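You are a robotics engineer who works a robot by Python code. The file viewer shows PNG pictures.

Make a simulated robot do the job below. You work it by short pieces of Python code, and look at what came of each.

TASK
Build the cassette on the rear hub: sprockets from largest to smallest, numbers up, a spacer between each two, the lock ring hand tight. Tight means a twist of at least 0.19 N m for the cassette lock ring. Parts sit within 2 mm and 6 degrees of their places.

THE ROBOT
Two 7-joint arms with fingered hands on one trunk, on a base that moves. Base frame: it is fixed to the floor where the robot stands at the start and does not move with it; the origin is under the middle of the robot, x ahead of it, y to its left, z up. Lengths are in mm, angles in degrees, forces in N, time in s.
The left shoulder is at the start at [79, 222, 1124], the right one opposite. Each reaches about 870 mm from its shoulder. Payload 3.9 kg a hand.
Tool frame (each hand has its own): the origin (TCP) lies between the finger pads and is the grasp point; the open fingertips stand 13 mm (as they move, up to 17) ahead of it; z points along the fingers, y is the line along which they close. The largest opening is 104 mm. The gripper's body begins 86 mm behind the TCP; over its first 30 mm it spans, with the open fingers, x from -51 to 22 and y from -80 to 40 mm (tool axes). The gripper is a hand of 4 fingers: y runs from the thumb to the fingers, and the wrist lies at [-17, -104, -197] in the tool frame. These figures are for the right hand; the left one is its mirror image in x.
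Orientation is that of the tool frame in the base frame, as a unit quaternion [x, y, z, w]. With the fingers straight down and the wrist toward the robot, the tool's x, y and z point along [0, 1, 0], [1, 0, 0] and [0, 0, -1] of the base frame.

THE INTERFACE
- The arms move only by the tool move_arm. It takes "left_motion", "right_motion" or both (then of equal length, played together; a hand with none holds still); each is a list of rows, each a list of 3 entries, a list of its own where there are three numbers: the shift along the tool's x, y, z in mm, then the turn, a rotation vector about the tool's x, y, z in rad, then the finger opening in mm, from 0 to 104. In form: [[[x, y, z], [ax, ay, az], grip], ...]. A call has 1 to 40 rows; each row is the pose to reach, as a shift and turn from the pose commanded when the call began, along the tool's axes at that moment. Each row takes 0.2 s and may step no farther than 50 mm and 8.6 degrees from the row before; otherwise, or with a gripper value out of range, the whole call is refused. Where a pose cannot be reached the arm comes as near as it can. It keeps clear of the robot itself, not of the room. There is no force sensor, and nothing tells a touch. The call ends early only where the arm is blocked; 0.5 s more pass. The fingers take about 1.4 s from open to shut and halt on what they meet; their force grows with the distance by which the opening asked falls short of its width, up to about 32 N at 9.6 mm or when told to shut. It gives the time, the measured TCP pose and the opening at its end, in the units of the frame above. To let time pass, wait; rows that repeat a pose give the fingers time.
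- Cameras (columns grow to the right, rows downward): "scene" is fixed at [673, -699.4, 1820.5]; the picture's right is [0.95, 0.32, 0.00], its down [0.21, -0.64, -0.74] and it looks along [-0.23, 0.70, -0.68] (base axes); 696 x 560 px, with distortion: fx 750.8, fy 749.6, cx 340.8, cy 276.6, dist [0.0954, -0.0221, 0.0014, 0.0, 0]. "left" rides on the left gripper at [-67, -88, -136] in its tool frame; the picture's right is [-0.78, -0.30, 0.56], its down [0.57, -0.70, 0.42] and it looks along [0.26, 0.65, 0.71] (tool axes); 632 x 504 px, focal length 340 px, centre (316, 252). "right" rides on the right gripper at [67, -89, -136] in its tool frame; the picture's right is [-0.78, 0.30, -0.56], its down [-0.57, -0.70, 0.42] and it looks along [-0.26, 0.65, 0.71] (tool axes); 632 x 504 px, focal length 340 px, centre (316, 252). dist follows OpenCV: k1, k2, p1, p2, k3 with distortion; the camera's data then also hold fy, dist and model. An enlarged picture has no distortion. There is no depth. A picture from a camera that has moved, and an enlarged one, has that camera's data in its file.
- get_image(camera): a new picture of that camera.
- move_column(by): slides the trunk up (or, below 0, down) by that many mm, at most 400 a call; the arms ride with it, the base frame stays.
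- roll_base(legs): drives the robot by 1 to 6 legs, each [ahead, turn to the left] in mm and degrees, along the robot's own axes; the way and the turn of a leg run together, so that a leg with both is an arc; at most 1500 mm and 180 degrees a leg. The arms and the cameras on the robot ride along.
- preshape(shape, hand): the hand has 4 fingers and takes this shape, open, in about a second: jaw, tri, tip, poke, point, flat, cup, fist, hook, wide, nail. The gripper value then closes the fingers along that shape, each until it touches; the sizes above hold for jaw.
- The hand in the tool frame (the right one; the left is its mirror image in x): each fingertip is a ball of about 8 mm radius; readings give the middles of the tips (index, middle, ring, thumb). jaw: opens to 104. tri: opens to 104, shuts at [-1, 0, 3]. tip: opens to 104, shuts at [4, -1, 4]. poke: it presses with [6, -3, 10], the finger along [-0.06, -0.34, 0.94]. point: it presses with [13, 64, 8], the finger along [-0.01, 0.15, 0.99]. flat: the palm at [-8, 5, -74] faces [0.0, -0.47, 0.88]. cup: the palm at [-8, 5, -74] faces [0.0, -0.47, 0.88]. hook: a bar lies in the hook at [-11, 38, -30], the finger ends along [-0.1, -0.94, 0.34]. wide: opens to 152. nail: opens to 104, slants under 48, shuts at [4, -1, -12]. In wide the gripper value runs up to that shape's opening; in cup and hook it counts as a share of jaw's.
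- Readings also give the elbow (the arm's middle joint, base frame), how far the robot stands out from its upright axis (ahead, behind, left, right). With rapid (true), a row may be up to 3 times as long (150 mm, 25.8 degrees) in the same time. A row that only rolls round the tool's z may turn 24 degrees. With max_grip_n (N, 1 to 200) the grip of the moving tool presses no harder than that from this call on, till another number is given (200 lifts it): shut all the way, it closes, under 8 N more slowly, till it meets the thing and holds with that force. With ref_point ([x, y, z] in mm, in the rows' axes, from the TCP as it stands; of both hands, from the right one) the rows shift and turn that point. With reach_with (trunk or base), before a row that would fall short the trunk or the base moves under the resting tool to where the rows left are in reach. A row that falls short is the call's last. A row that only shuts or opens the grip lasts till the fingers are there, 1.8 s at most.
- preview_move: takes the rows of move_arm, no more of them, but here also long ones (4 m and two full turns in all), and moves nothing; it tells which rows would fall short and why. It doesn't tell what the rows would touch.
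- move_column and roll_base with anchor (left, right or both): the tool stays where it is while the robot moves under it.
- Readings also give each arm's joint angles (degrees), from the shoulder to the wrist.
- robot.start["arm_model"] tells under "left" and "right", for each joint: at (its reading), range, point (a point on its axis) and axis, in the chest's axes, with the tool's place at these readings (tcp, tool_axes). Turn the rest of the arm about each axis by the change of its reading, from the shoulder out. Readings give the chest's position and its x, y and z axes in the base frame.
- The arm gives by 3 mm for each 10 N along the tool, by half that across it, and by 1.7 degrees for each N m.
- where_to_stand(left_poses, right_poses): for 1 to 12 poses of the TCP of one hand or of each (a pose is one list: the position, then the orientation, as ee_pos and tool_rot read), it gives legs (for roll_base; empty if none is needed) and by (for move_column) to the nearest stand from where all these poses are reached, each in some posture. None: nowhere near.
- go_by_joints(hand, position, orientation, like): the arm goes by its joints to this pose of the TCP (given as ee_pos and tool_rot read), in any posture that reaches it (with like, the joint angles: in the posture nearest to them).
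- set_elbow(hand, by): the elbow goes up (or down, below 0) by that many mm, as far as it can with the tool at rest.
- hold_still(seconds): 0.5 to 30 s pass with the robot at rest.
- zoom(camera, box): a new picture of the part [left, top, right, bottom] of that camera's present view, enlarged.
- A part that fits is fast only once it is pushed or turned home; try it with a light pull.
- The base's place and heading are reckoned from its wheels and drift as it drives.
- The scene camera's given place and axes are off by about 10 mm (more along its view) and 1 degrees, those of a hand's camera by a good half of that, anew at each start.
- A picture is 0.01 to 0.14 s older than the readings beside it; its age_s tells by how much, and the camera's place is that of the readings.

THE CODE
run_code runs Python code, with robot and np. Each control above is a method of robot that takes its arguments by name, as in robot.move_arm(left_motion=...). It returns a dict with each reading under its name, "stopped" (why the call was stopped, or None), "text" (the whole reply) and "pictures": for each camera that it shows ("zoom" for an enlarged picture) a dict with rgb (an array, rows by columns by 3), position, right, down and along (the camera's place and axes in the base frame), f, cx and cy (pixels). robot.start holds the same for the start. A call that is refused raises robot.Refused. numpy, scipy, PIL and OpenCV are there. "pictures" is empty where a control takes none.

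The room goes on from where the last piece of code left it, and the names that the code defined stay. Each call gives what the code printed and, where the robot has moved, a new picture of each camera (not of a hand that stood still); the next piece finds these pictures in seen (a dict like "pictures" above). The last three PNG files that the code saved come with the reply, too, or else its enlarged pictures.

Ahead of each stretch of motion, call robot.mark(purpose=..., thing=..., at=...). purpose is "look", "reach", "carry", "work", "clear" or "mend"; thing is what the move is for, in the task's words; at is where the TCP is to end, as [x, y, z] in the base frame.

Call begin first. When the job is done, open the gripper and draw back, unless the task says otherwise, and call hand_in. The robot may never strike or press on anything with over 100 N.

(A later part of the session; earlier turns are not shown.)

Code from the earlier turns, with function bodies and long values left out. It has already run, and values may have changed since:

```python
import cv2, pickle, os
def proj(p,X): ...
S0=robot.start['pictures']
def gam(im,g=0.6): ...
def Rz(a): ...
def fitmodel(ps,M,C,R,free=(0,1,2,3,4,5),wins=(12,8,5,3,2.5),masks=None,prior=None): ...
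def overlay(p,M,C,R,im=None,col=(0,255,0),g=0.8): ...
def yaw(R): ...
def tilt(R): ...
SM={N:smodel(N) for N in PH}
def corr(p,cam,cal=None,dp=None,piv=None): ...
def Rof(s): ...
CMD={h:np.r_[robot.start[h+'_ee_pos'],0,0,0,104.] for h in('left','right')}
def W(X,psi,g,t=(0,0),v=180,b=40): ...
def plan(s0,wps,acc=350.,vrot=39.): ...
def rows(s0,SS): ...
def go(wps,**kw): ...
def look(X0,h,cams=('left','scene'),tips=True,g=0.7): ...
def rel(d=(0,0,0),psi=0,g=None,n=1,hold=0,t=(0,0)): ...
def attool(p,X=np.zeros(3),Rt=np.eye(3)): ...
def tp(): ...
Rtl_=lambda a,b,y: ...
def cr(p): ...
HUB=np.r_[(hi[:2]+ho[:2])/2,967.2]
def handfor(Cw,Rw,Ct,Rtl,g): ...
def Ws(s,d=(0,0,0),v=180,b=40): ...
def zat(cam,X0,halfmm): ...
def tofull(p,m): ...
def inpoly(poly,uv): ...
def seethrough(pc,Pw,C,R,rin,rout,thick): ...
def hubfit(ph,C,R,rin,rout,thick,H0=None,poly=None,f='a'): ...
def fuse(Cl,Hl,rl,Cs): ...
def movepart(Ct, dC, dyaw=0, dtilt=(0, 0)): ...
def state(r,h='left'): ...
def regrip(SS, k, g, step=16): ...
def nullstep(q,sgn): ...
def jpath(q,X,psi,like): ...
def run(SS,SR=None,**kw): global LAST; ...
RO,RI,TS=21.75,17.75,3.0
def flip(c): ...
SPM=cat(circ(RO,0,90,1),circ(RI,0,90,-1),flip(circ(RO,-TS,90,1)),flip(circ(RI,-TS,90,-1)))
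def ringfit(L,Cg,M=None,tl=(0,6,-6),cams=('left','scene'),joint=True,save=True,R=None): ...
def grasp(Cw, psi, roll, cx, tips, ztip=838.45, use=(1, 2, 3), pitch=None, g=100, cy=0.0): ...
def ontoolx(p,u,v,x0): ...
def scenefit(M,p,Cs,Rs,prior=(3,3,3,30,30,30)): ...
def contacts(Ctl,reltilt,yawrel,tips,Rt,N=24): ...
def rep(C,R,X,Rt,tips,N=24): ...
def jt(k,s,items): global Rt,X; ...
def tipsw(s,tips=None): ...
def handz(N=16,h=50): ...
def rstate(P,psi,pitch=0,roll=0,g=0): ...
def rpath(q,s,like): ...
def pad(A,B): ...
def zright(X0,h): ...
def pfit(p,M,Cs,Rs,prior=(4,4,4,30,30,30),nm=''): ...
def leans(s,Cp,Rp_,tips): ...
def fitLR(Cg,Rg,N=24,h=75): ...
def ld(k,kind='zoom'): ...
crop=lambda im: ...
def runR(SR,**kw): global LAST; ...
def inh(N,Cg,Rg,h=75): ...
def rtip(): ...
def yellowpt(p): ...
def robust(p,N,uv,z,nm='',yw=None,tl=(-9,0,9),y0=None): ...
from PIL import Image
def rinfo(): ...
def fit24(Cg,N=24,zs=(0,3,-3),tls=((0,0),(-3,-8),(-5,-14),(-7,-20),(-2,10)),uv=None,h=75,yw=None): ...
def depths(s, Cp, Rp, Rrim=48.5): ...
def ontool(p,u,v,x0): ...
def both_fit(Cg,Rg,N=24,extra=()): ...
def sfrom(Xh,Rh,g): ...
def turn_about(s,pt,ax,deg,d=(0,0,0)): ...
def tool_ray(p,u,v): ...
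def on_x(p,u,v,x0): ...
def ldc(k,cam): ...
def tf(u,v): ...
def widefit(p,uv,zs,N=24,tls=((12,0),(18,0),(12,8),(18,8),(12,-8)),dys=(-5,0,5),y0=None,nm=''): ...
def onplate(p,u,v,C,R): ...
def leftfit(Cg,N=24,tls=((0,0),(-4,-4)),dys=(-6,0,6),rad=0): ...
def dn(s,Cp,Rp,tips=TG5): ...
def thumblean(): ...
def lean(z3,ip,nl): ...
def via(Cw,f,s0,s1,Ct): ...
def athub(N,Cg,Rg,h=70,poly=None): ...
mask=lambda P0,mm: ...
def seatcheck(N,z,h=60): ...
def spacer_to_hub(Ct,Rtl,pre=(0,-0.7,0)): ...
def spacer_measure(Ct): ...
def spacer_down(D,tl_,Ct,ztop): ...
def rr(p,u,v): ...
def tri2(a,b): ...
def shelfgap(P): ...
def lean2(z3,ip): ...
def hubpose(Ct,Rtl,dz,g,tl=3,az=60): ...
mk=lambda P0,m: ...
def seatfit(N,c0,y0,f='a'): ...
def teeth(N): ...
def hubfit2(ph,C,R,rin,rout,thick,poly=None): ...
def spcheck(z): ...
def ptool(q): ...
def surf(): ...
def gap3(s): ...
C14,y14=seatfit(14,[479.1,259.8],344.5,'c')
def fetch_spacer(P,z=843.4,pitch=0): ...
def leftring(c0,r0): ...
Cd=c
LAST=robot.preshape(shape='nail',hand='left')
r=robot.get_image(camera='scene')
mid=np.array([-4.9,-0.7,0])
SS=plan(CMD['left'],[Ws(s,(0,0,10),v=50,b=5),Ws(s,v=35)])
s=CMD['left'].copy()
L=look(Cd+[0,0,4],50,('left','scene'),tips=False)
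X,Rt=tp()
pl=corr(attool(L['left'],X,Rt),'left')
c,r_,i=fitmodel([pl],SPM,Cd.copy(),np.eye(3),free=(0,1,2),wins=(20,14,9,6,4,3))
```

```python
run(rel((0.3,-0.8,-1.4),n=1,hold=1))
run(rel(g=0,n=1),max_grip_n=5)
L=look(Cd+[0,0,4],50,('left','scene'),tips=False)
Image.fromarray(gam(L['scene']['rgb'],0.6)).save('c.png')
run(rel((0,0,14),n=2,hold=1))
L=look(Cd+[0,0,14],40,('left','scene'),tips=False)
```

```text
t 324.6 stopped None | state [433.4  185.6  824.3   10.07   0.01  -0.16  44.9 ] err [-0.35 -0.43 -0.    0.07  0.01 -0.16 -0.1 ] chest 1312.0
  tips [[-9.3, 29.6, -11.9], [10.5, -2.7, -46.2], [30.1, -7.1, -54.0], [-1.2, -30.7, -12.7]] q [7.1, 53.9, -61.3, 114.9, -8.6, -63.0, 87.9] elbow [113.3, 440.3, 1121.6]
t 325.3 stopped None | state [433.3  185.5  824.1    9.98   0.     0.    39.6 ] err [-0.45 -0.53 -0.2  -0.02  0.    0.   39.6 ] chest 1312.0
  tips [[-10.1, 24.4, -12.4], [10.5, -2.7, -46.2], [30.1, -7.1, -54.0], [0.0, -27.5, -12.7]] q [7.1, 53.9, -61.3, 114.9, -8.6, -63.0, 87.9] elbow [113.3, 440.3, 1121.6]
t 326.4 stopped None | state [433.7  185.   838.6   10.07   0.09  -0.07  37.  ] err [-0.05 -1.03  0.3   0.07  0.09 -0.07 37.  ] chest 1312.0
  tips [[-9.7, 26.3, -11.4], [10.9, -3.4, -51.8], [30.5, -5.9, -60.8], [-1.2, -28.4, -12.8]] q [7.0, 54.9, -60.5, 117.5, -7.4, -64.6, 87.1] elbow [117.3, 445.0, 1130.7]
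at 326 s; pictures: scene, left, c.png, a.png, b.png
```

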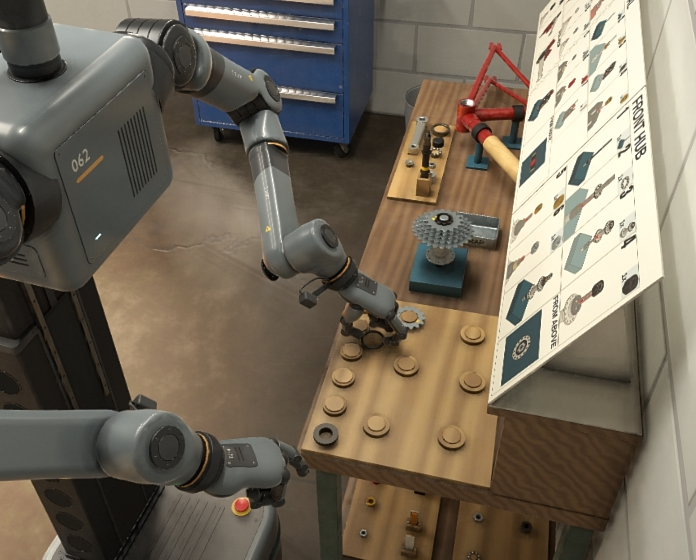

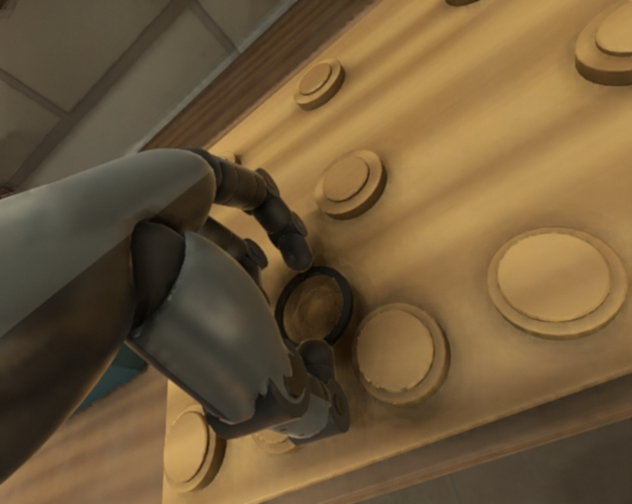

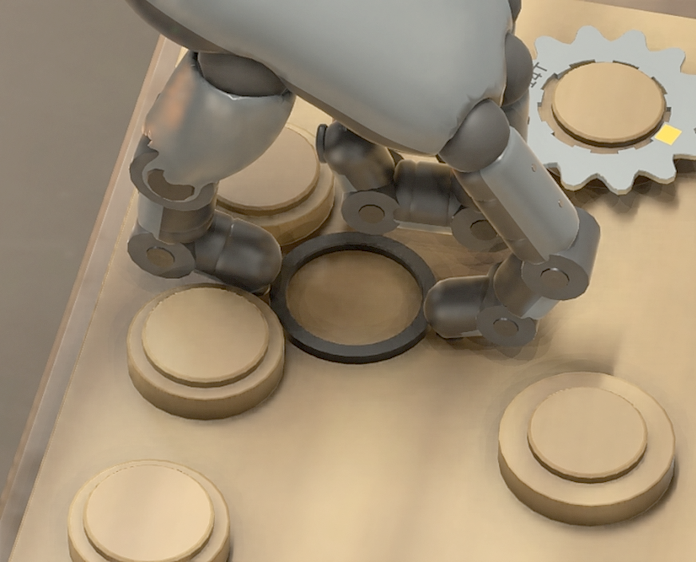

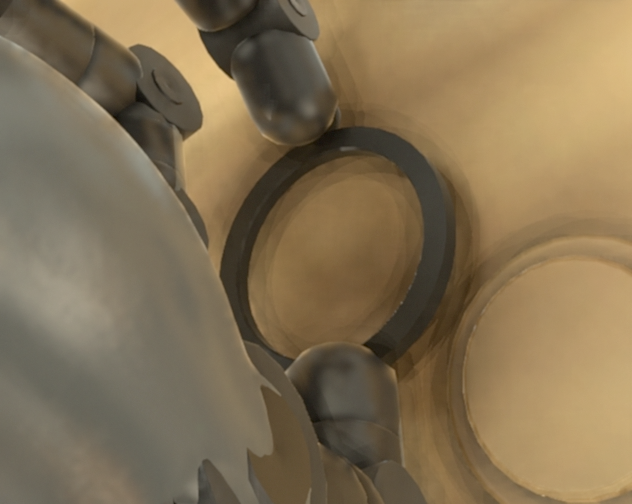

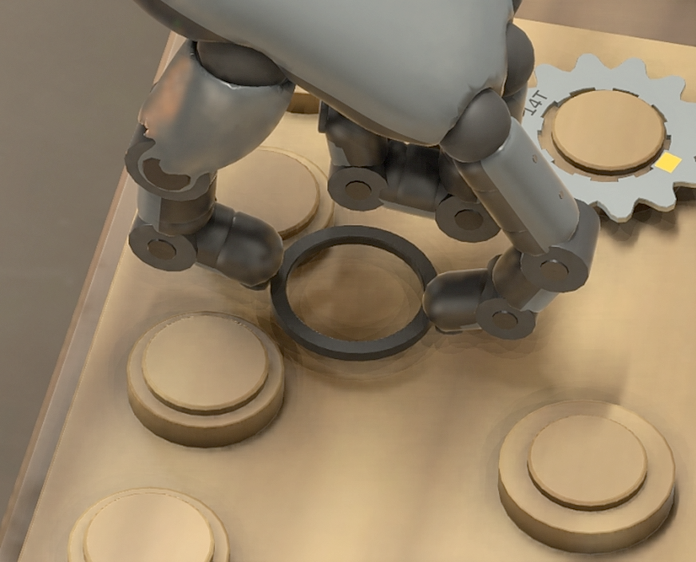

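```python
out=ringfit(L,Cd+[0,0,14.5])
sp=corr(S0['scene'],'scene')['position'];X,Rt=tp();lp=corr(attool(L['left'],X,Rt),'left')['position']
Cl=out['left'][0];Cs=out['scene'][0];rl=(Cl-lp)/np.linalg.norm(Cl-lp);rs=(Cs-sp)/np.linalg.norm(Cs-sp)
x=np.linalg.lstsq(np.c_[rl,-rs],Cs-Cl,rcond=None)[0];print(Cl+x[0]*rl,Cs+x[1]*rs,Rt.T@(Cl+x[0]*rl-X))
```

```text
left [434.46 181.85 845.46] tilt [ 0.79 -1.91] 132 145 0.34 in tool [-4.23 -0.02 -7.16]
scene [432.55 184.39 843.82] tilt [ 1.36 -1.89] 152 162 0.19 in tool [-1.4  -1.46 -5.53]
left+scene [433.33 181.1  847.31] tilt [ 1.53 -1.37] 250 295 0.55 in tool [-4.77 -1.27 -9.01]
  depth/r [(3.2, 27.9), (42.3, 17.1), (50.7, 37.1), (3.0, 27.5)]
[433.36 180.76 847.29] [433.47 181.06 847.53] [-5.11 -1.29 -9.  ]
at 326 s; pictures: a.png, b.png
```

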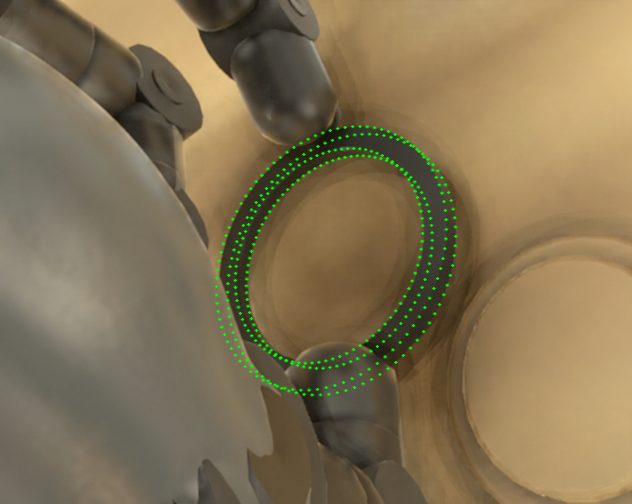

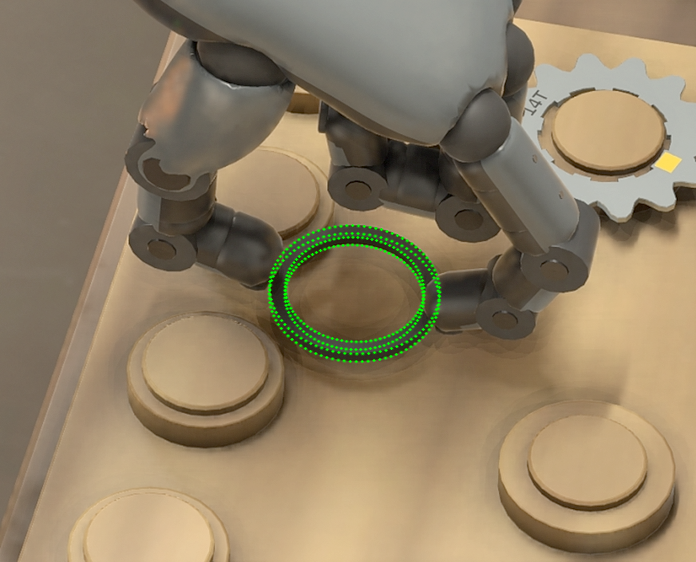

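```python
Ct=np.array([-5.0,-1.2,-9.0]);Rtl=Rt.T@Rtl_(1.2,-1.8,0)
sh=handfor(HUB+[0,-0.4,6.5],np.eye(3),Ct,Rtl,0);s0=CMD['left'].copy();print(sh)
wp=[Ws(s0,(0,3,22),v=70,b=16),dict(s=via([470,300,988],0.7,s0,sh,Ct),v=160,b=40),Ws(sh,(0,0,17),v=130,b=10),Ws(sh,v=40)]
SS=plan(s0,wp,acc=260);print([(s[:3].round(0).tolist()) for s in SS])
robot.mark(purpose='carry',thing='spacer',at=sh[:3].tolist());run(SS)
Cg=CMD['left'][:3]+Rof(CMD['left'])@Ct
L=look(Cg,32,('left','scene'),tips=False);out=ringfit(L,Cg,joint=False)
Cl,Rl=out['left'];Cs,Rs=out['scene']
```

```text
[502.46 413.34 964.56  10.07  -1.71  -1.27   0.  ]
[[434.0, 187.0, 844.0], [435.0, 191.0, 859.0], [439.0, 207.0, 878.0], [446.0, 228.0, 900.0], [453.0, 249.0, 922.0], [460.0, 271.0, 944.0], [467.0, 293.0, 964.0], [474.0, 318.0, 976.0], [482.0, 343.0, 980.0], [489.0, 367.0, 980.0], [496.0, 392.0, 981.0], [502.0, 410.0, 979.0], [502.0, 413.0, 970.0], [502.0, 413.0, 965.0]]
t 329.5 stopped None | state [501.2  413.   964.3   10.23  -1.45  -1.03  37.2 ] err [-1.26 -0.34 -0.26  0.16  0.26  0.25 37.2 ] chest 1311.0
  tips [[-9.5, 25.3, -11.4], [11.4, -1.7, -55.7], [29.8, -4.9, -63.4], [0.0, -28.0, -13.1]] q [0.5, 94.6, -36.4, 118.5, 30.9, -33.8, 75.2] elbow [94.2, 514.3, 1315.2]
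left [502.84 409.62 971.77] tilt [ 0.04 -1.76] 116 137 0.43 in tool [-3.93 -0.19 -7.11]
scene [495.66 442.33 949.19] tilt [-0.43  1.8 ] 131 150 0.28 in tool [30.16 -1.74 14.51]
  depth/r [(26.0, 47.9), (70.1, 19.1), (77.9, 4.1), (27.2, 40.3)]
at 330 s; pictures: scene, left, a.png, b.png
```

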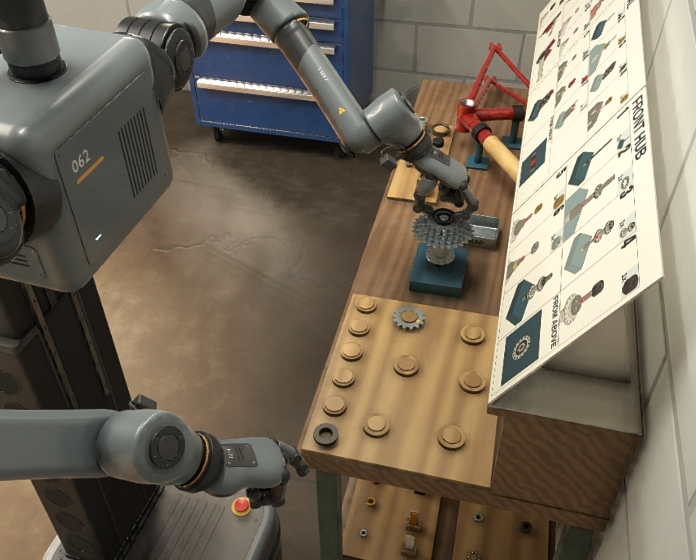

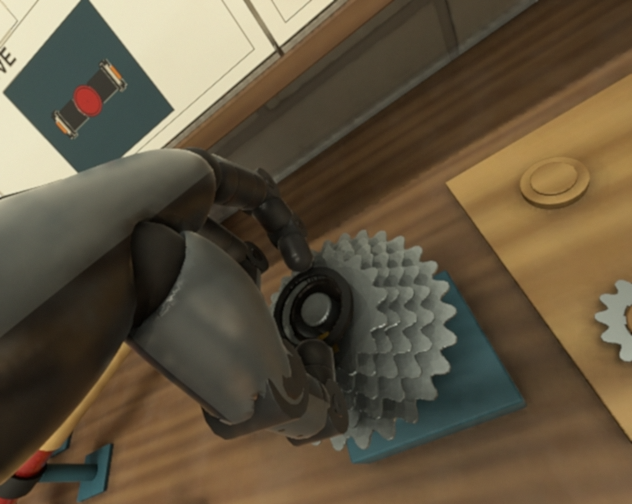

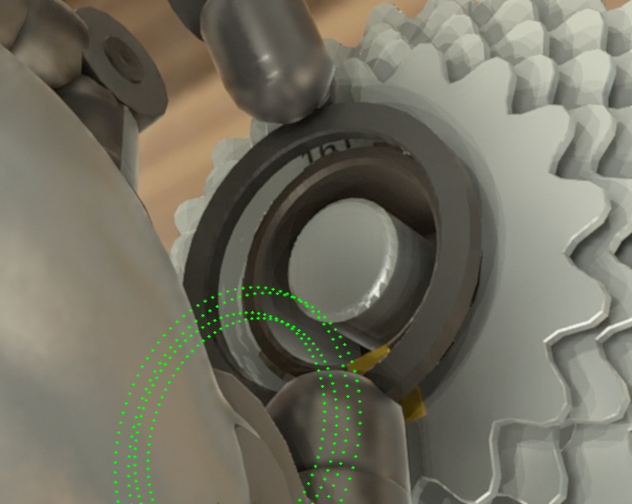

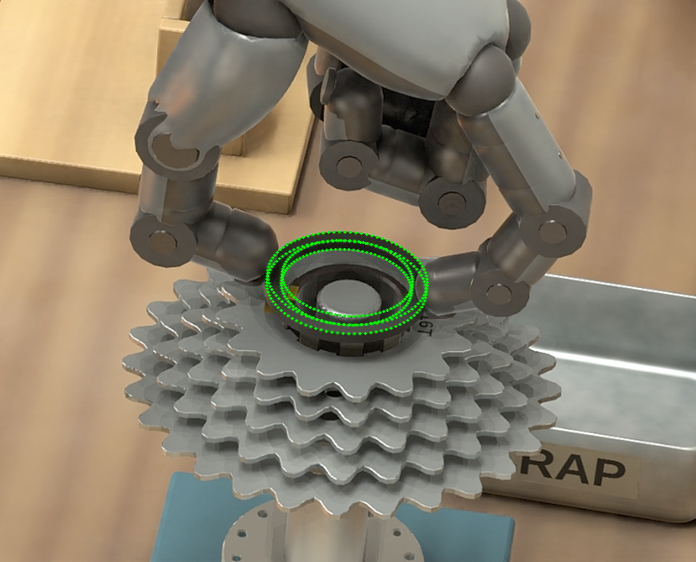

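```python
ps=corr(L['scene'],'scene');best=None
for dy in(-1.5,0,1.5):
  for t in(-2,0,2):
    c,r_,i=fitmodel([ps],SPM,np.r_[501.3,408.9+dy,973.5],Rtl_(0,t,0),free=(0,1,3,4),wins=(9,6,4,3))
    if best is None or i['inl']>best[2]['inl']: best=(c,r_,i)
Cs,Rs,i=best;print(Cs,tilt(Rs),i['inl'],i['n'],i['med'])
Image.fromarray(overlay(ps,SPM,Cs,Rs,g=0.7)).save('b.png')
X,Rt=tp();pl=corr(attool(L['left'],X,Rt),'left');Image.fromarray(overlay(pl,SPM,Cl,Rl,g=0.6)).save('c.png')
TH_N=np.array([[250,345],[345,335],[345,504],[0,504],[0,150],[200,150]],float)
Hl,rl=hubfit2(L['left'],Cl,Rl,RI,RO,TS,poly=TH_N);D=fuse(Cl,Hl,rl,Cs);print(D)
```

```text
[500.97 408.81 973.5 ] [ 0.19 -1.32] 150 166 0.19
hub seen [503.22 408.4  967.2 ] 97 107 0.35
offset: left only [-0.38  1.22  4.57] fused [-1.1   0.57  5.79] [-1.09  0.58  5.8 ]
[-1.09  0.57  5.79]
at 330 s; pictures: b.png, c.png, a.png
```

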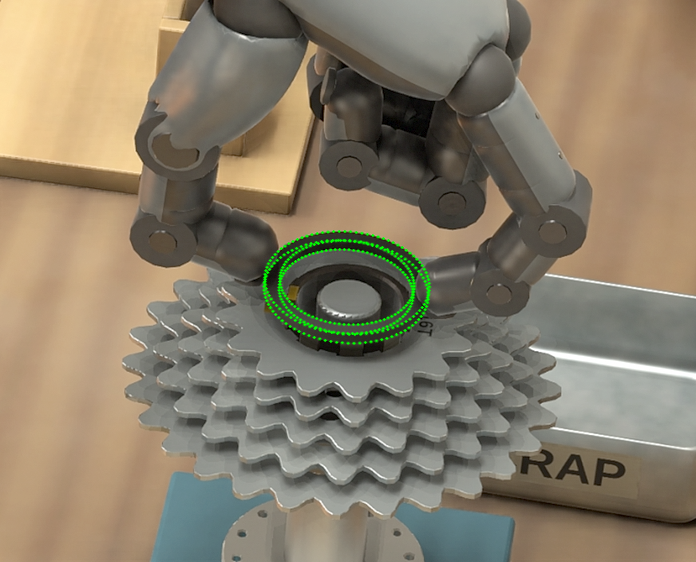

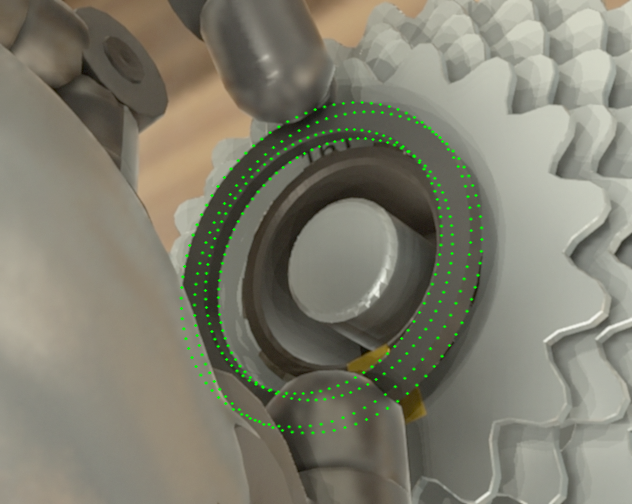

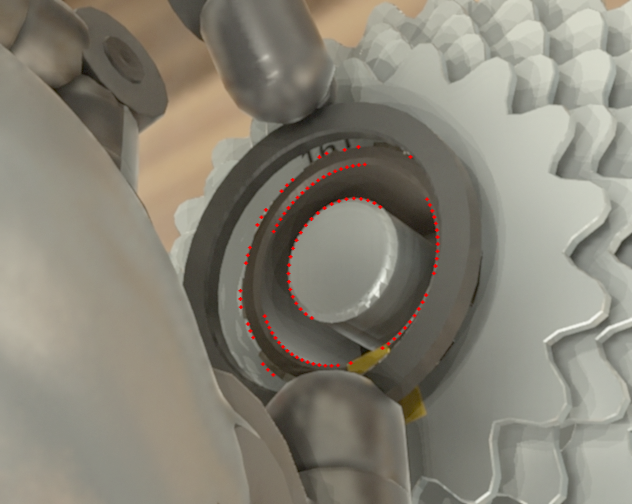

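```python
s1=movepart(Ct,[-D[0]*0.9,-D[1]*0.9,-1.6],dtilt=(0.1,-1.2));s2=s1.copy();s2[2]-=4.7
go([Ws(s1,v=10,b=0.5),Ws(s2,v=12)])
Cg=CMD['left'][:3]+Rof(CMD['left'])@Ct;print(Cg)
L=look(Cg,32,('left','scene'),tips=False)
```

```text
t 330.8 stopped None | state [502.5  413.4  958.5   10.23  -2.63  -1.54  37.2 ] err [-0.96  0.77  0.34  0.16  0.28 -0.16 37.2 ] chest 1311.0
  tips [[-9.5, 25.3, -11.4], [11.4, -1.7, -55.7], [29.8, -4.9, -63.4], [0.0, -28.0, -13.1]] q [0.1, 93.5, -36.5, 117.3, 30.4, -32.4, 75.3] elbow [94.0, 510.6, 1312.5]
[502.94 407.96 967.4 ]
at 331 s; pictures: scene, left, a.png, b.png
```

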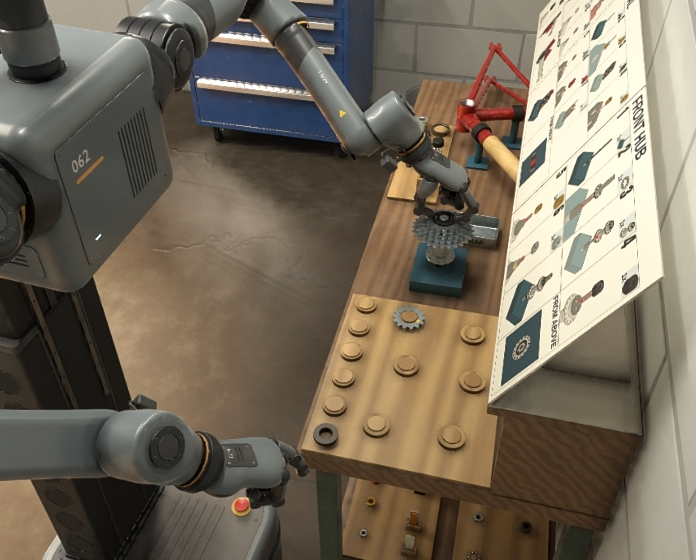

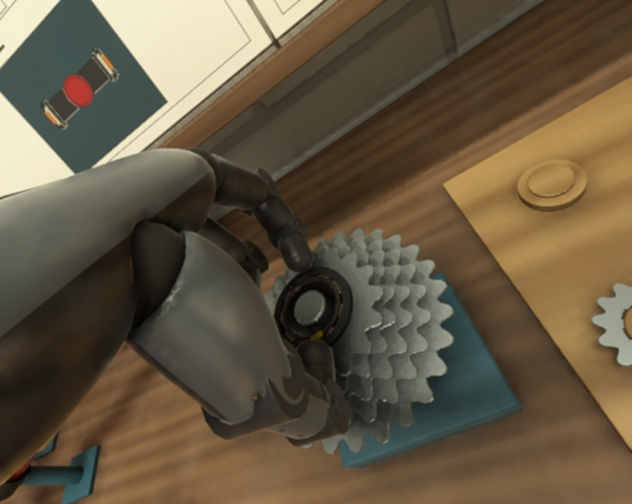

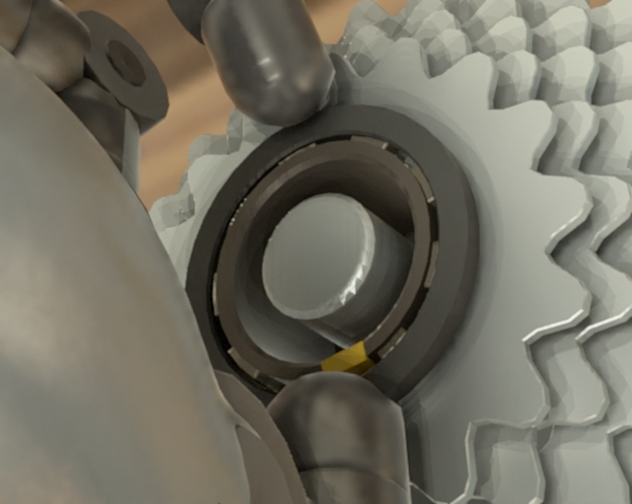

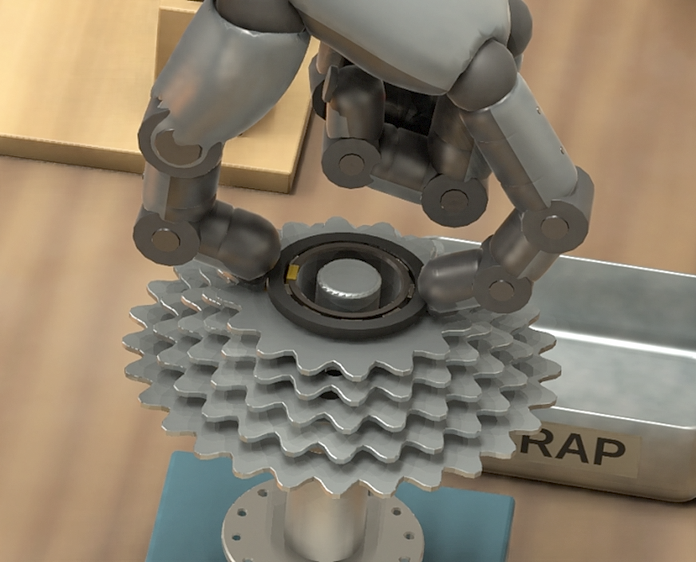

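```python
robot.mark(purpose='clear',thing='spacer',at=CMD['left'][:3].tolist())
run(rel(g=46,n=1))
spcheck(965.5)
ps=corr(zat('scene',np.r_[HUB[:2],965.],32),'scene')
for z in(965.0,965.5,966.,966.5):
    c,r_,i=fitmodel([ps],SPM,np.r_[HUB[:2],z],np.eye(3),free=(0,1),wins=(6,4,3));print(z,c-HUB,i['inl'],i['n'],i['med'])
Image.fromarray(cv2.resize(gam(ps['rgb'],0.55)[180:400,220:490],None,fx=4,fy=4,interpolation=cv2.INTER_CUBIC)).save('b.png')
```

```text
t 332.1 stopped None | state [502.4  413.7  958.5   10.23  -2.63  -1.54  46.2 ] err [-1.06  1.07  0.34  0.16  0.28 -0.16  0.2 ] chest 1311.0
  tips [[-9.9, 29.4, -11.8], [10.7, -3.3, -47.5], [29.5, -7.6, -54.1], [0.2, -32.6, -13.4]] q [0.1, 93.5, -36.5, 117.3, 30.5, -32.4, 75.3] elbow [94.0, 510.6, 1312.5]
spacer [501.95 408.88 965.58] [ 0.02 -0.22] 143 170 0.22
965.0 [-0.03  0.74 -2.2 ] 139 166 0.21
965.5 [ 0.07  0.11 -1.7 ] 139 167 0.19
966.0 [ 0.18 -0.53 -1.2 ] 140 166 0.18
966.5 [ 0.28 -1.17 -0.7 ] 140 166 0.16
at 332 s; pictures: scene, left, a.png, b.png
```

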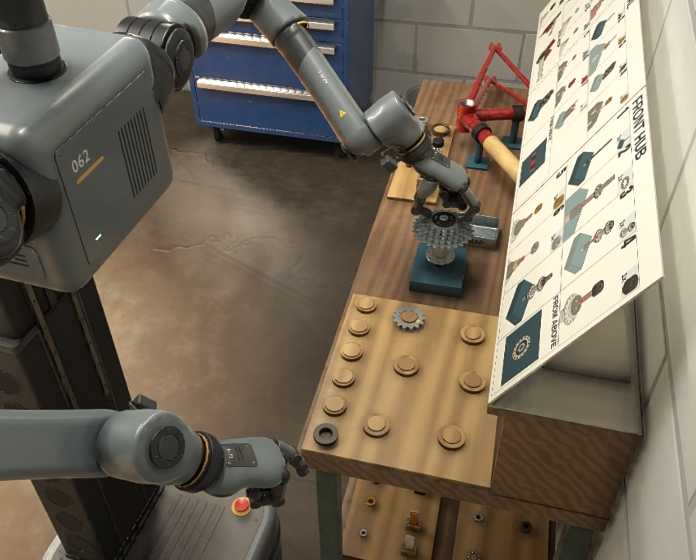

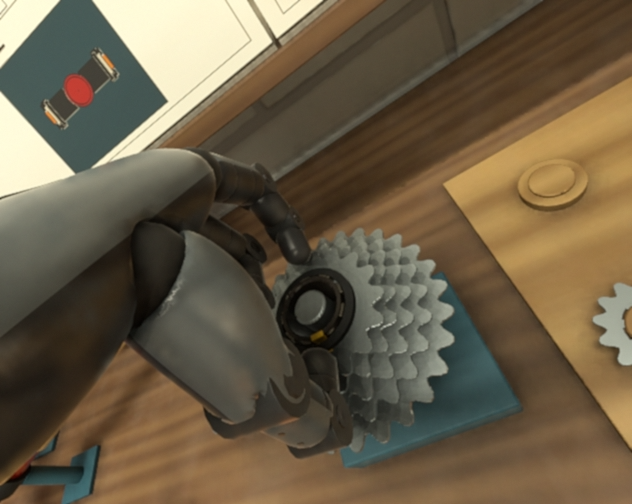

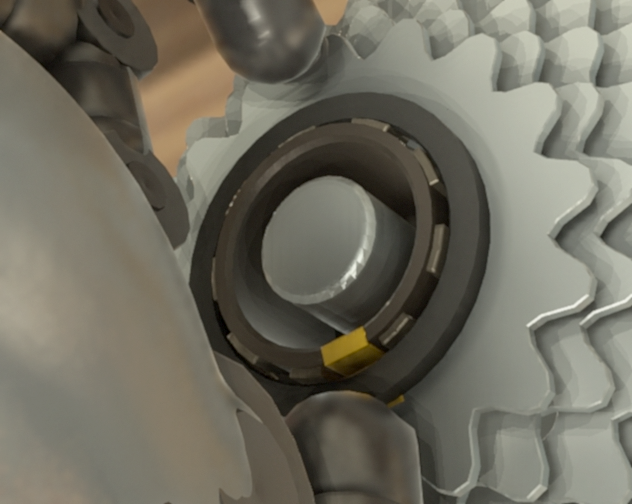

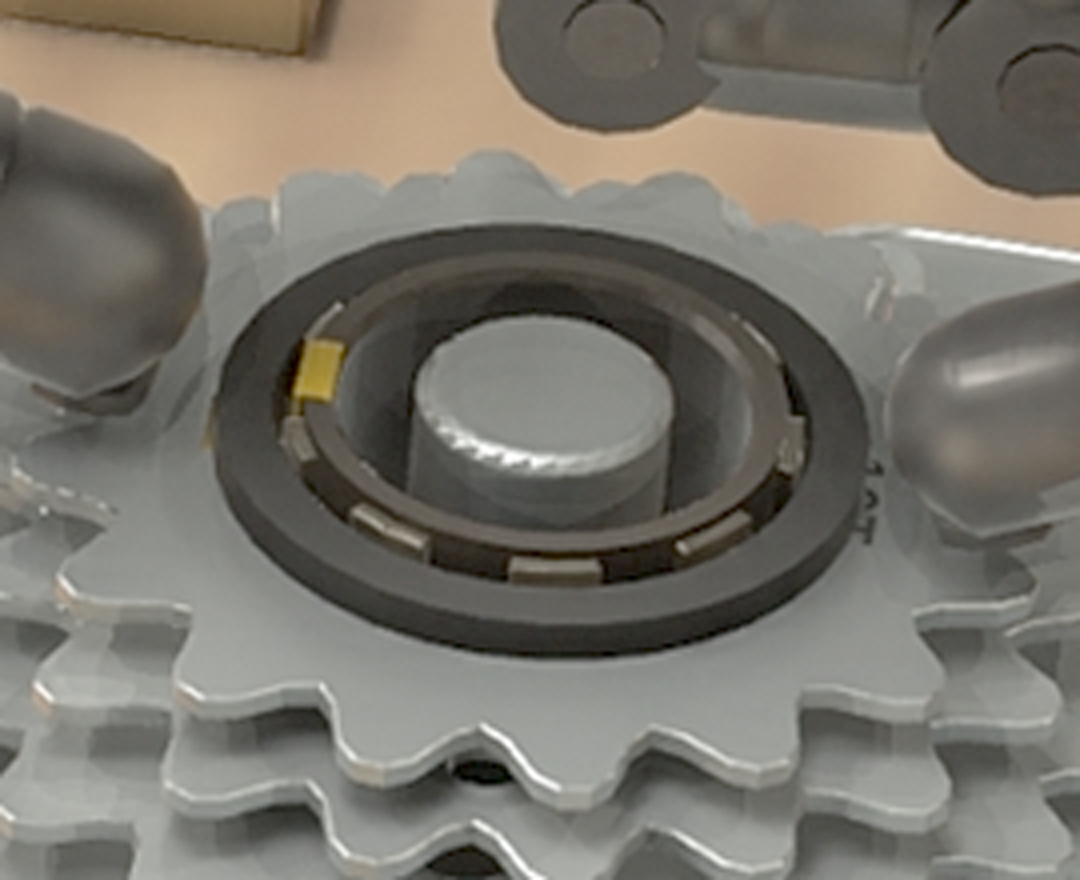

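```python
T56=np.array([[-10.0,35.0,4.0],[11.0,35.0,4.0],[32.2,31,0.8],[0.2,-35.5,3.1]])
s0=CMD['left'].copy();sa=s0.copy();sa[2]=985
for psi in(74.6,48.9):
    sg=grasp(C14,psi,0.0,0.4,T56,ztip=837.9,use=(0,1,3),g=74,cy=0.5);print(sg)
    m=np.r_[479,258,985,psi*0.7,0,0,74];sh=np.r_[HUB+[0,0,4],psi-159.5,0,0,50];sh2=sh.copy();sh2[2]+=22
    m2=np.r_[479,258,985,psi-80,0,0,74]
    print(robot.preview_move(left_motion=rows(s0,[sa,m,sg]))['text'][:260])
    print(robot.preview_move(left_motion=rows(s0,[sa,m,sg,m2,sh2,sh]))['text'][:260],gap3(sh),gap3(sh2))
```

```text
pitch 0.75 tips z [837.92 837.92 841.07 837.9 ] r [36.1 36.1 43.9 36. ]
[479.4  259.81 841.46  74.6    0.72  -0.2   74.  ]
every row is in reach
left fingertips at the last pose, as now bent (base frame): [[497.0, 286.0, 854.0], [468.0, 259.0, 888.0], [449.0, 261.0, 895.0], [471.0, 229.0, 854.0]]
every row is in reach
left fingertips at the last pose, as now bent (base frame): [[495.0, 378.0, 983.0], [513.0, 414.0, 1018.0], [531.0, 419.0, 1025.0], [499.0, 441.0, 984.0]] 65 67
pitch 0.75 tips z [837.92 837.92 841.07 837.9 ] r [36.1 36.1 43.9 36. ]
[479.08 259.68 841.46  48.9    0.57  -0.49  74.  ]
every row is in reach
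left fingertips at the last pose, as now bent (base frame): [[506.0, 276.0, 854.0], [468.0, 264.0, 888.0], [452.0, 274.0, 895.0], [458.0, 236.0, 854.0]]
every row is in reach
left fingertips at the last pose, as now bent (base frame): [[482.0, 385.0, 983.0], [514.0, 409.0, 1018.0], [533.0, 405.0, 1025.0], [513.0, 439.0, 984.0]] 77 88
at 332 s; pictures: scene
```

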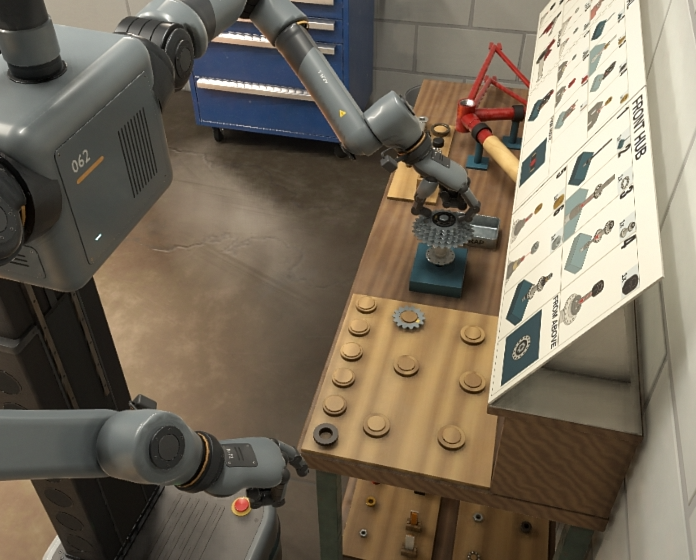

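```python
sg=grasp(C14,74.6,0.0,0.4,T56,ztip=837.9,use=(0,1,3),g=74,cy=0.5)
s0=CMD['left'].copy();sa=s0.copy();sa[2]=984
sv=np.r_[480,250,975,58,0,0,46]
robot.mark(purpose='reach',thing='14T sprocket',at=sg[:3].tolist())
go([Ws(sa,v=100,b=12),W([488,315,988],38,46,v=180,b=30),Ws(sv,v=180)])
LAST=robot.preshape(shape='wide',hand='left');CMD['left'][6]=152
SS=plan(CMD['left'],[Ws(sg,(0,-3,50),v=150,b=25),Ws(sg,(0,0,16),v=110,b=8),Ws(sg,v=45)]);SS[:,6]=152;SS=regrip(SS,0,74);SS=np.r_[SS,SS[-1:]];print(SS.round(0))
run(SS)
L=look(C14,55,('left','scene'))
def levelfit(pl,N,C,y):
    best=None
    for dx in(-2,0,2):
      for dy in(-2,0,2):
        c,r_,i=fitmodel([pl],SM[N],C+[dx,dy,0],Rz(y),free=(0,1,2,5),wins=(10,6,4,3))
        if best is None or i['inl']>best[2]['inl']: best=(c,r_,i)
    return best
X,Rt=tp();c,r_,i=levelfit(corr(attool(L['left'],X,Rt),'left'),14,C14,y14);print(c,yaw(r_),i['inl'],i['n'],i['med'],'hand offset',C14-c,'in tool',Rt.T@(c-X));print(tipsw(CMD['left']))
```

```text
pitch 0.75 tips z [837.92 837.92 841.07 837.9 ] r [36.1 36.1 43.9 36. ]
t 334.5 stopped None | state [479.6  249.2  975.4   57.95   0.36   0.02  46.2 ] err [-0.4  -0.8   0.4  -0.05  0.36  0.02  0.2 ] chest 1313.1
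  tips [[-9.9, 29.4, -11.8], [11.2, -4.1, -46.2], [29.5, -7.6, -54.1], [0.2, -32.6, -13.4]] q [23.3, 55.9, -50.9, 125.6, 18.7, -108.2, 116.1] elbow [189.1, 440.4, 1159.6]
[[480. 250. 971.  59.   0.  -0. 136.]
 [480. 251. 961.  61.   0.  -0. 121.]
 [480. 252. 947.  64.   0.  -0. 105.]
 [480. 254. 932.  67.   0.  -0.  90.]
 [480. 255. 917.  69.   0.  -0.  74.]
 [479. 256. 903.  72.   1.  -0.  74.]
 [479. 258. 880.  75.   1.  -0.  74.]
 [479. 260. 859.  75.   1.  -0.  74.]
 [479. 260. 848.  75.   1.  -0.  74.]
 [479. 260. 841.  75.   1.  -0.  74.]
 [479. 260. 841.  75.   1.  -0.  74.]]
t 338.0 stopped None | state [478.4  259.2  841.9   74.6    0.67  -0.21  72.7 ] err [-1.   -0.61  0.44 -0.   -0.06 -0.01 -1.3 ] chest 1312.2
  tips [[-10.9, 43.4, 3.7], [11.0, 44.7, 3.6], [32.5, 45.0, 0.1], [0.1, -45.6, 2.6]] q [20.9, 43.9, -58.5, 102.8, 12.8, -101.8, 131.4] elbow [189.6, 396.9, 1109.9]
[481.11 260.24 840.34] 344.7064086178225 108 113 0.23 hand offset [-2.15  0.22  0.66] in tool [-1.53  0.85  1.13]
[[501.44 298.8  838.33]
 [480.68 305.87 838.45]
 [460.01 311.82 841.95]
 [467.2  215.91 838.27]]
at 338 s; pictures: scene, left, a.png, b.png
```

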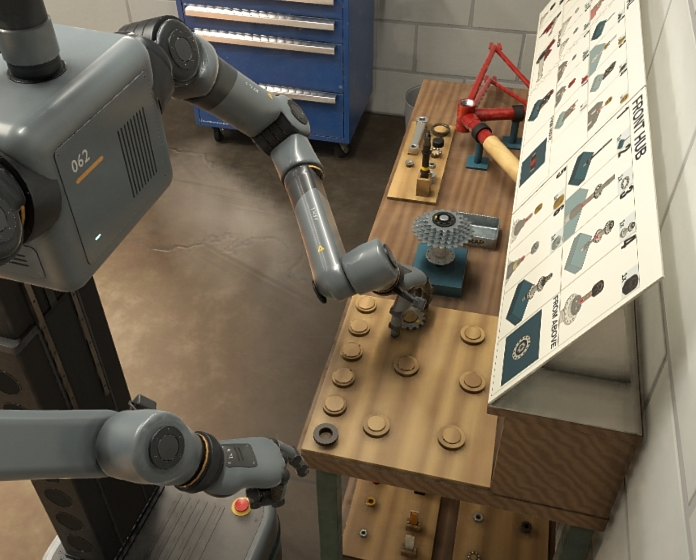

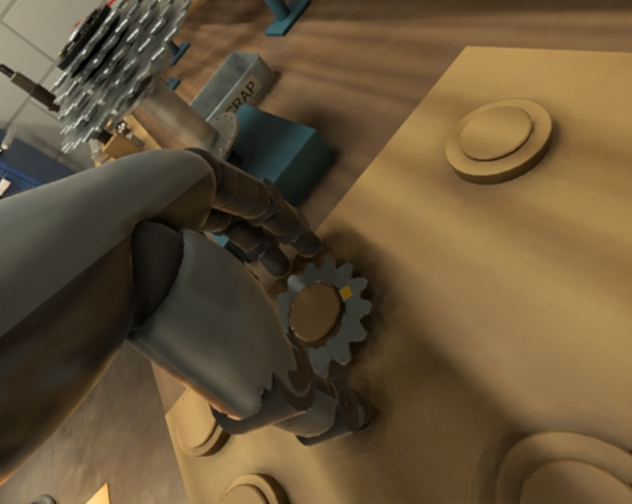

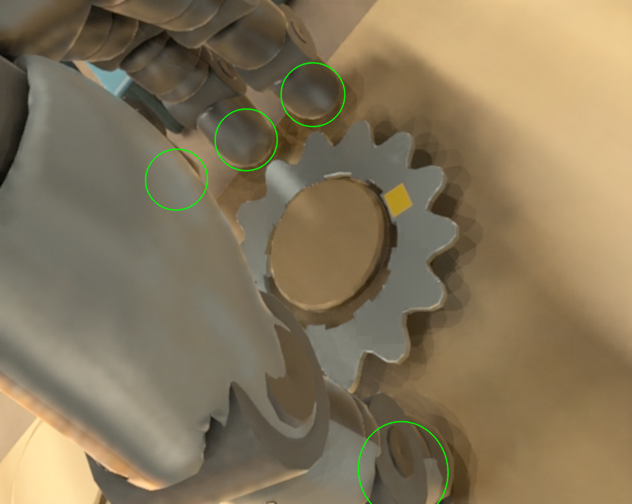

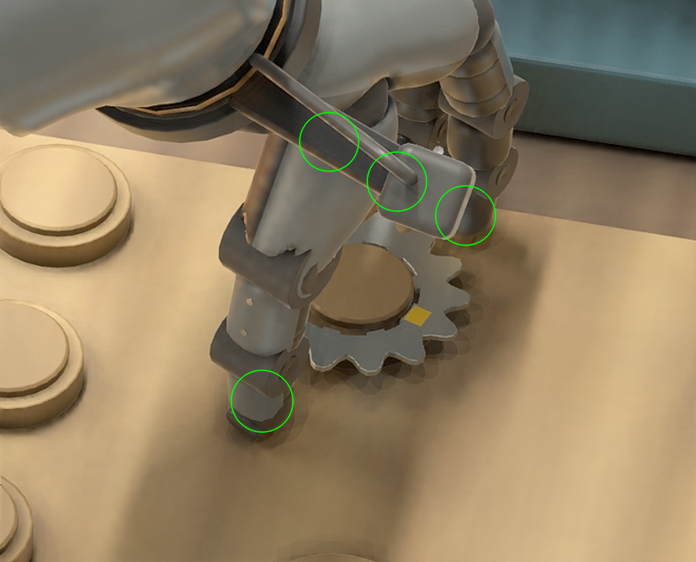

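```python
run(rel((1.6,-0.45,-0.3),g=66,n=1,hold=1))
run(rel(g=46,n=1),max_grip_n=4)
robot.mark(purpose='carry',thing='14T sprocket',at=HUB.tolist())
go([Ws(CMD['left'],(0,0,10),v=32)])
X,Rt=tp();Cg=c+[0,0,10]
L=look(Cg,48,('left','scene'),tips=False)
pl=corr(attool(L['left'],X,Rt),'left');ps=corr(L['scene'],'scene')
Cl,Rl=pfit(pl,SM[14],[Cg,Cg-[0,0,3],Cg+[0,0,3],Cg+[-1.5,0,0]],[Rz(y14)],nm='left')
print('in tool',Rt.T@(Cl-X),'depth',dn(CMD['left'],Cl,Rl,LAST['left_fingertips']))
```

```text
t 338.8 stopped None | state [480.8  259.   841.2   74.6    0.55  -0.19  62.6 ] err [-0.2  -0.36  0.04 -0.   -0.17  0.01 -3.4 ] chest 1312.2
  tips [[-10.8, 40.3, 3.1], [11.4, 41.0, 3.9], [33.7, 41.7, -0.6], [0.0, -39.2, 2.8]] q [21.1, 43.8, -58.4, 102.6, 13.0, -101.8, 131.2] elbow [189.5, 395.1, 1110.1]
t 339.9 stopped None | state [481.   259.4  841.3   74.6    0.55  -0.19  54.2 ] err [ 0.    0.04  0.14 -0.   -0.17  0.01  8.2 ] chest 1312.2
  tips [[-9.6, 35.6, 4.2], [11.0, 34.7, 3.7], [32.1, 28.3, 0.1], [-0.5, -36.0, 3.2]] q [21.1, 43.8, -58.4, 102.5, 13.0, -101.7, 131.2] elbow [185.3, 399.6, 1112.8]
t 340.7 stopped None | state [480.3  260.2  850.6   74.6    0.67  -0.21  53.8 ] err [-0.7   0.84 -0.56 -0.   -0.06 -0.01  7.8 ] chest 1312.2
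  tips [[-10.7, 33.6, 3.8], [11.0, 34.7, 3.7], [32.1, 28.3, 0.1], [-0.5, -36.0, 3.2]] q [21.1, 44.2, -57.6, 104.0, 13.2, -103.0, 130.8] elbow [189.0, 399.7, 1109.4]
left [480.8  259.34 849.65] 344.27 [-0.67  0.48] 100 110 0.31
in tool [ 0.18 -0.1   1.52] depth [1.8, 1.4, -2.4, 2.3]
at 341 s; pictures: scene, left, a.png, b.png
```

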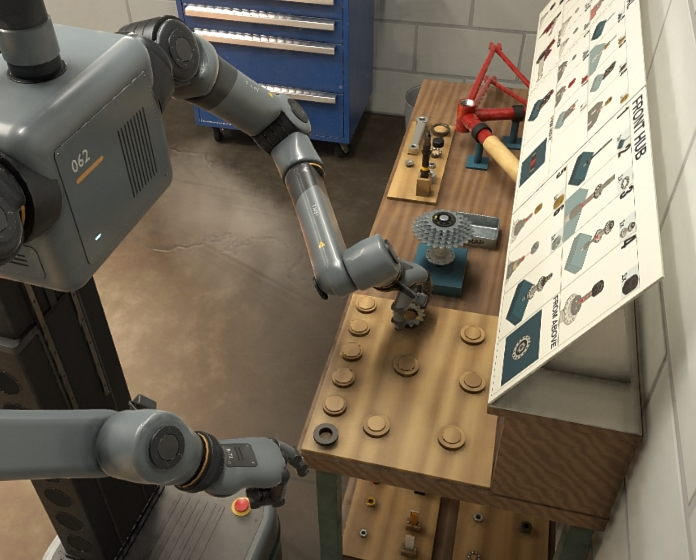

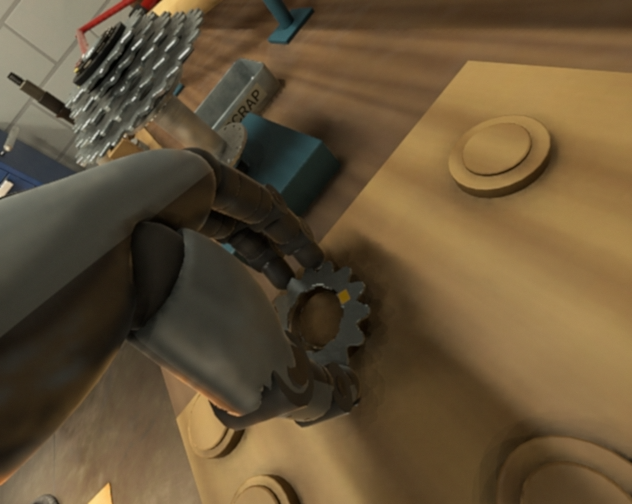

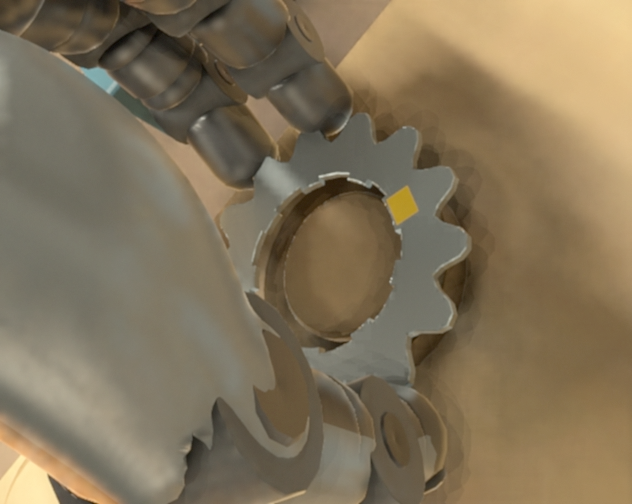

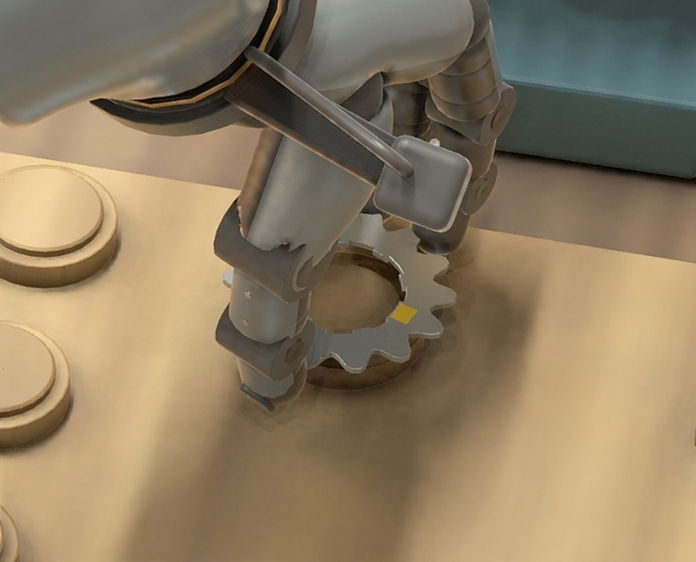

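```python
Ct=Rt.T@(Cl-X);Rtl=Rt.T@Rl
sh,Rw=hubpose(Ct,Rtl,6.0,46,tl=0);print(sh)
s0=CMD['left'].copy()
wp=[dict(s=via([482,262,900],0.22,s0,sh,Ct),v=100,b=20),dict(s=via([490,300,990],0.62,s0,sh,Ct),v=150,b=40),Ws(sh,(0,0,19),v=130,b=12),Ws(sh,v=45)]
SS=plan(s0,wp,acc=280);print(len(SS));print([(s[:4].round(0).tolist(),gap3(s)) for s in SS])
assert min(gap3(s) for s in SS)>25
robot.mark(purpose='carry',thing='14T sprocket',at=sh[:3].tolist())
run(SS)
X,Rt=tp();L,Cl,Rl,Cs,Rs=athub(14,X+Rt@Ct,Rt@Rtl,45)
ph=zat('left',HUB+[0,0,3],30);Hl,rl=hubfit2(ph,Cl,Rl,16.6,31,2.0);D=fuse(Cl,Hl,rl,Cs);print(D)
```

```text
[501.76 408.79 974.71 -84.58  -0.91  -0.84  46.  ]
24
[([481.0, 260.0, 854.0, 72.0], 128), ([481.0, 260.0, 863.0, 66.0], 122), ([482.0, 261.0, 874.0, 59.0], 117), ([482.0, 261.0, 885.0, 51.0], 109), ([482.0, 262.0, 896.0, 44.0], 100), ([483.0, 264.0, 907.0, 36.0], 92), ([484.0, 269.0, 917.0, 28.0], 85), ([484.0, 273.0, 928.0, 21.0], 80), ([485.0, 277.0, 938.0, 13.0], 77), ([486.0, 282.0, 949.0, 6.0], 78), ([487.0, 286.0, 960.0, -2.0], 72), ([488.0, 291.0, 970.0, -9.0], 65), ([489.0, 296.0, 981.0, -17.0], 57), ([490.0, 303.0, 988.0, -24.0], 57), ([491.0, 314.0, 991.0, -32.0], 56), ([493.0, 327.0, 992.0, -39.0], 55), ([494.0, 341.0, 992.0, -47.0], 54), ([496.0, 354.0, 993.0, -54.0], 55), ([497.0, 368.0, 993.0, -62.0], 57), ([499.0, 381.0, 993.0, -69.0], 60), ([500.0, 395.0, 993.0, -77.0], 64), ([502.0, 407.0, 991.0, -83.0], 67), ([502.0, 409.0, 980.0, -85.0], 62), ([502.0, 409.0, 975.0, -85.0], 60)]
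t 346.0 stopped None | state [501.4  409.   975.1  -84.5   -1.11  -0.86  52.9 ] err [-0.36  0.21  0.39  0.08 -0.2  -0.02  6.9 ] chest 1313.6
  tips [[-10.7, 33.6, 3.8], [11.0, 34.7, 3.7], [32.1, 28.3, 0.1], [0.8, -36.6, 3.1]] q [41.0, 84.8, -56.3, 85.2, 131.8, -66.6, -89.9] elbow [181.4, 491.5, 1310.7]
left [503.01 408.82 972.26] 183.8 [-1.45  0.82] 100 105 0.26
scene [501.82 410.61 971.96] 184.54 [-0.04  0.48] 47 62 0.58
  in tool [1.22 0.04 2.47] rel tilt [-0.62  0.23] depth/r [(1.1, 35.6), (1.2, 36.0), (-2.1, 41.9), (0.8, 36.6)]
hub seen [501.89 410.56 967.2 ] 82 82 0.24
offset: left only [ 1.12 -1.74  5.06] fused [ 0.24 -0.78  6.68] [ 0.26 -0.78  6.69]
[ 0.25 -0.78  6.69]
at 346 s; pictures: scene, left, b.png, a.png
```

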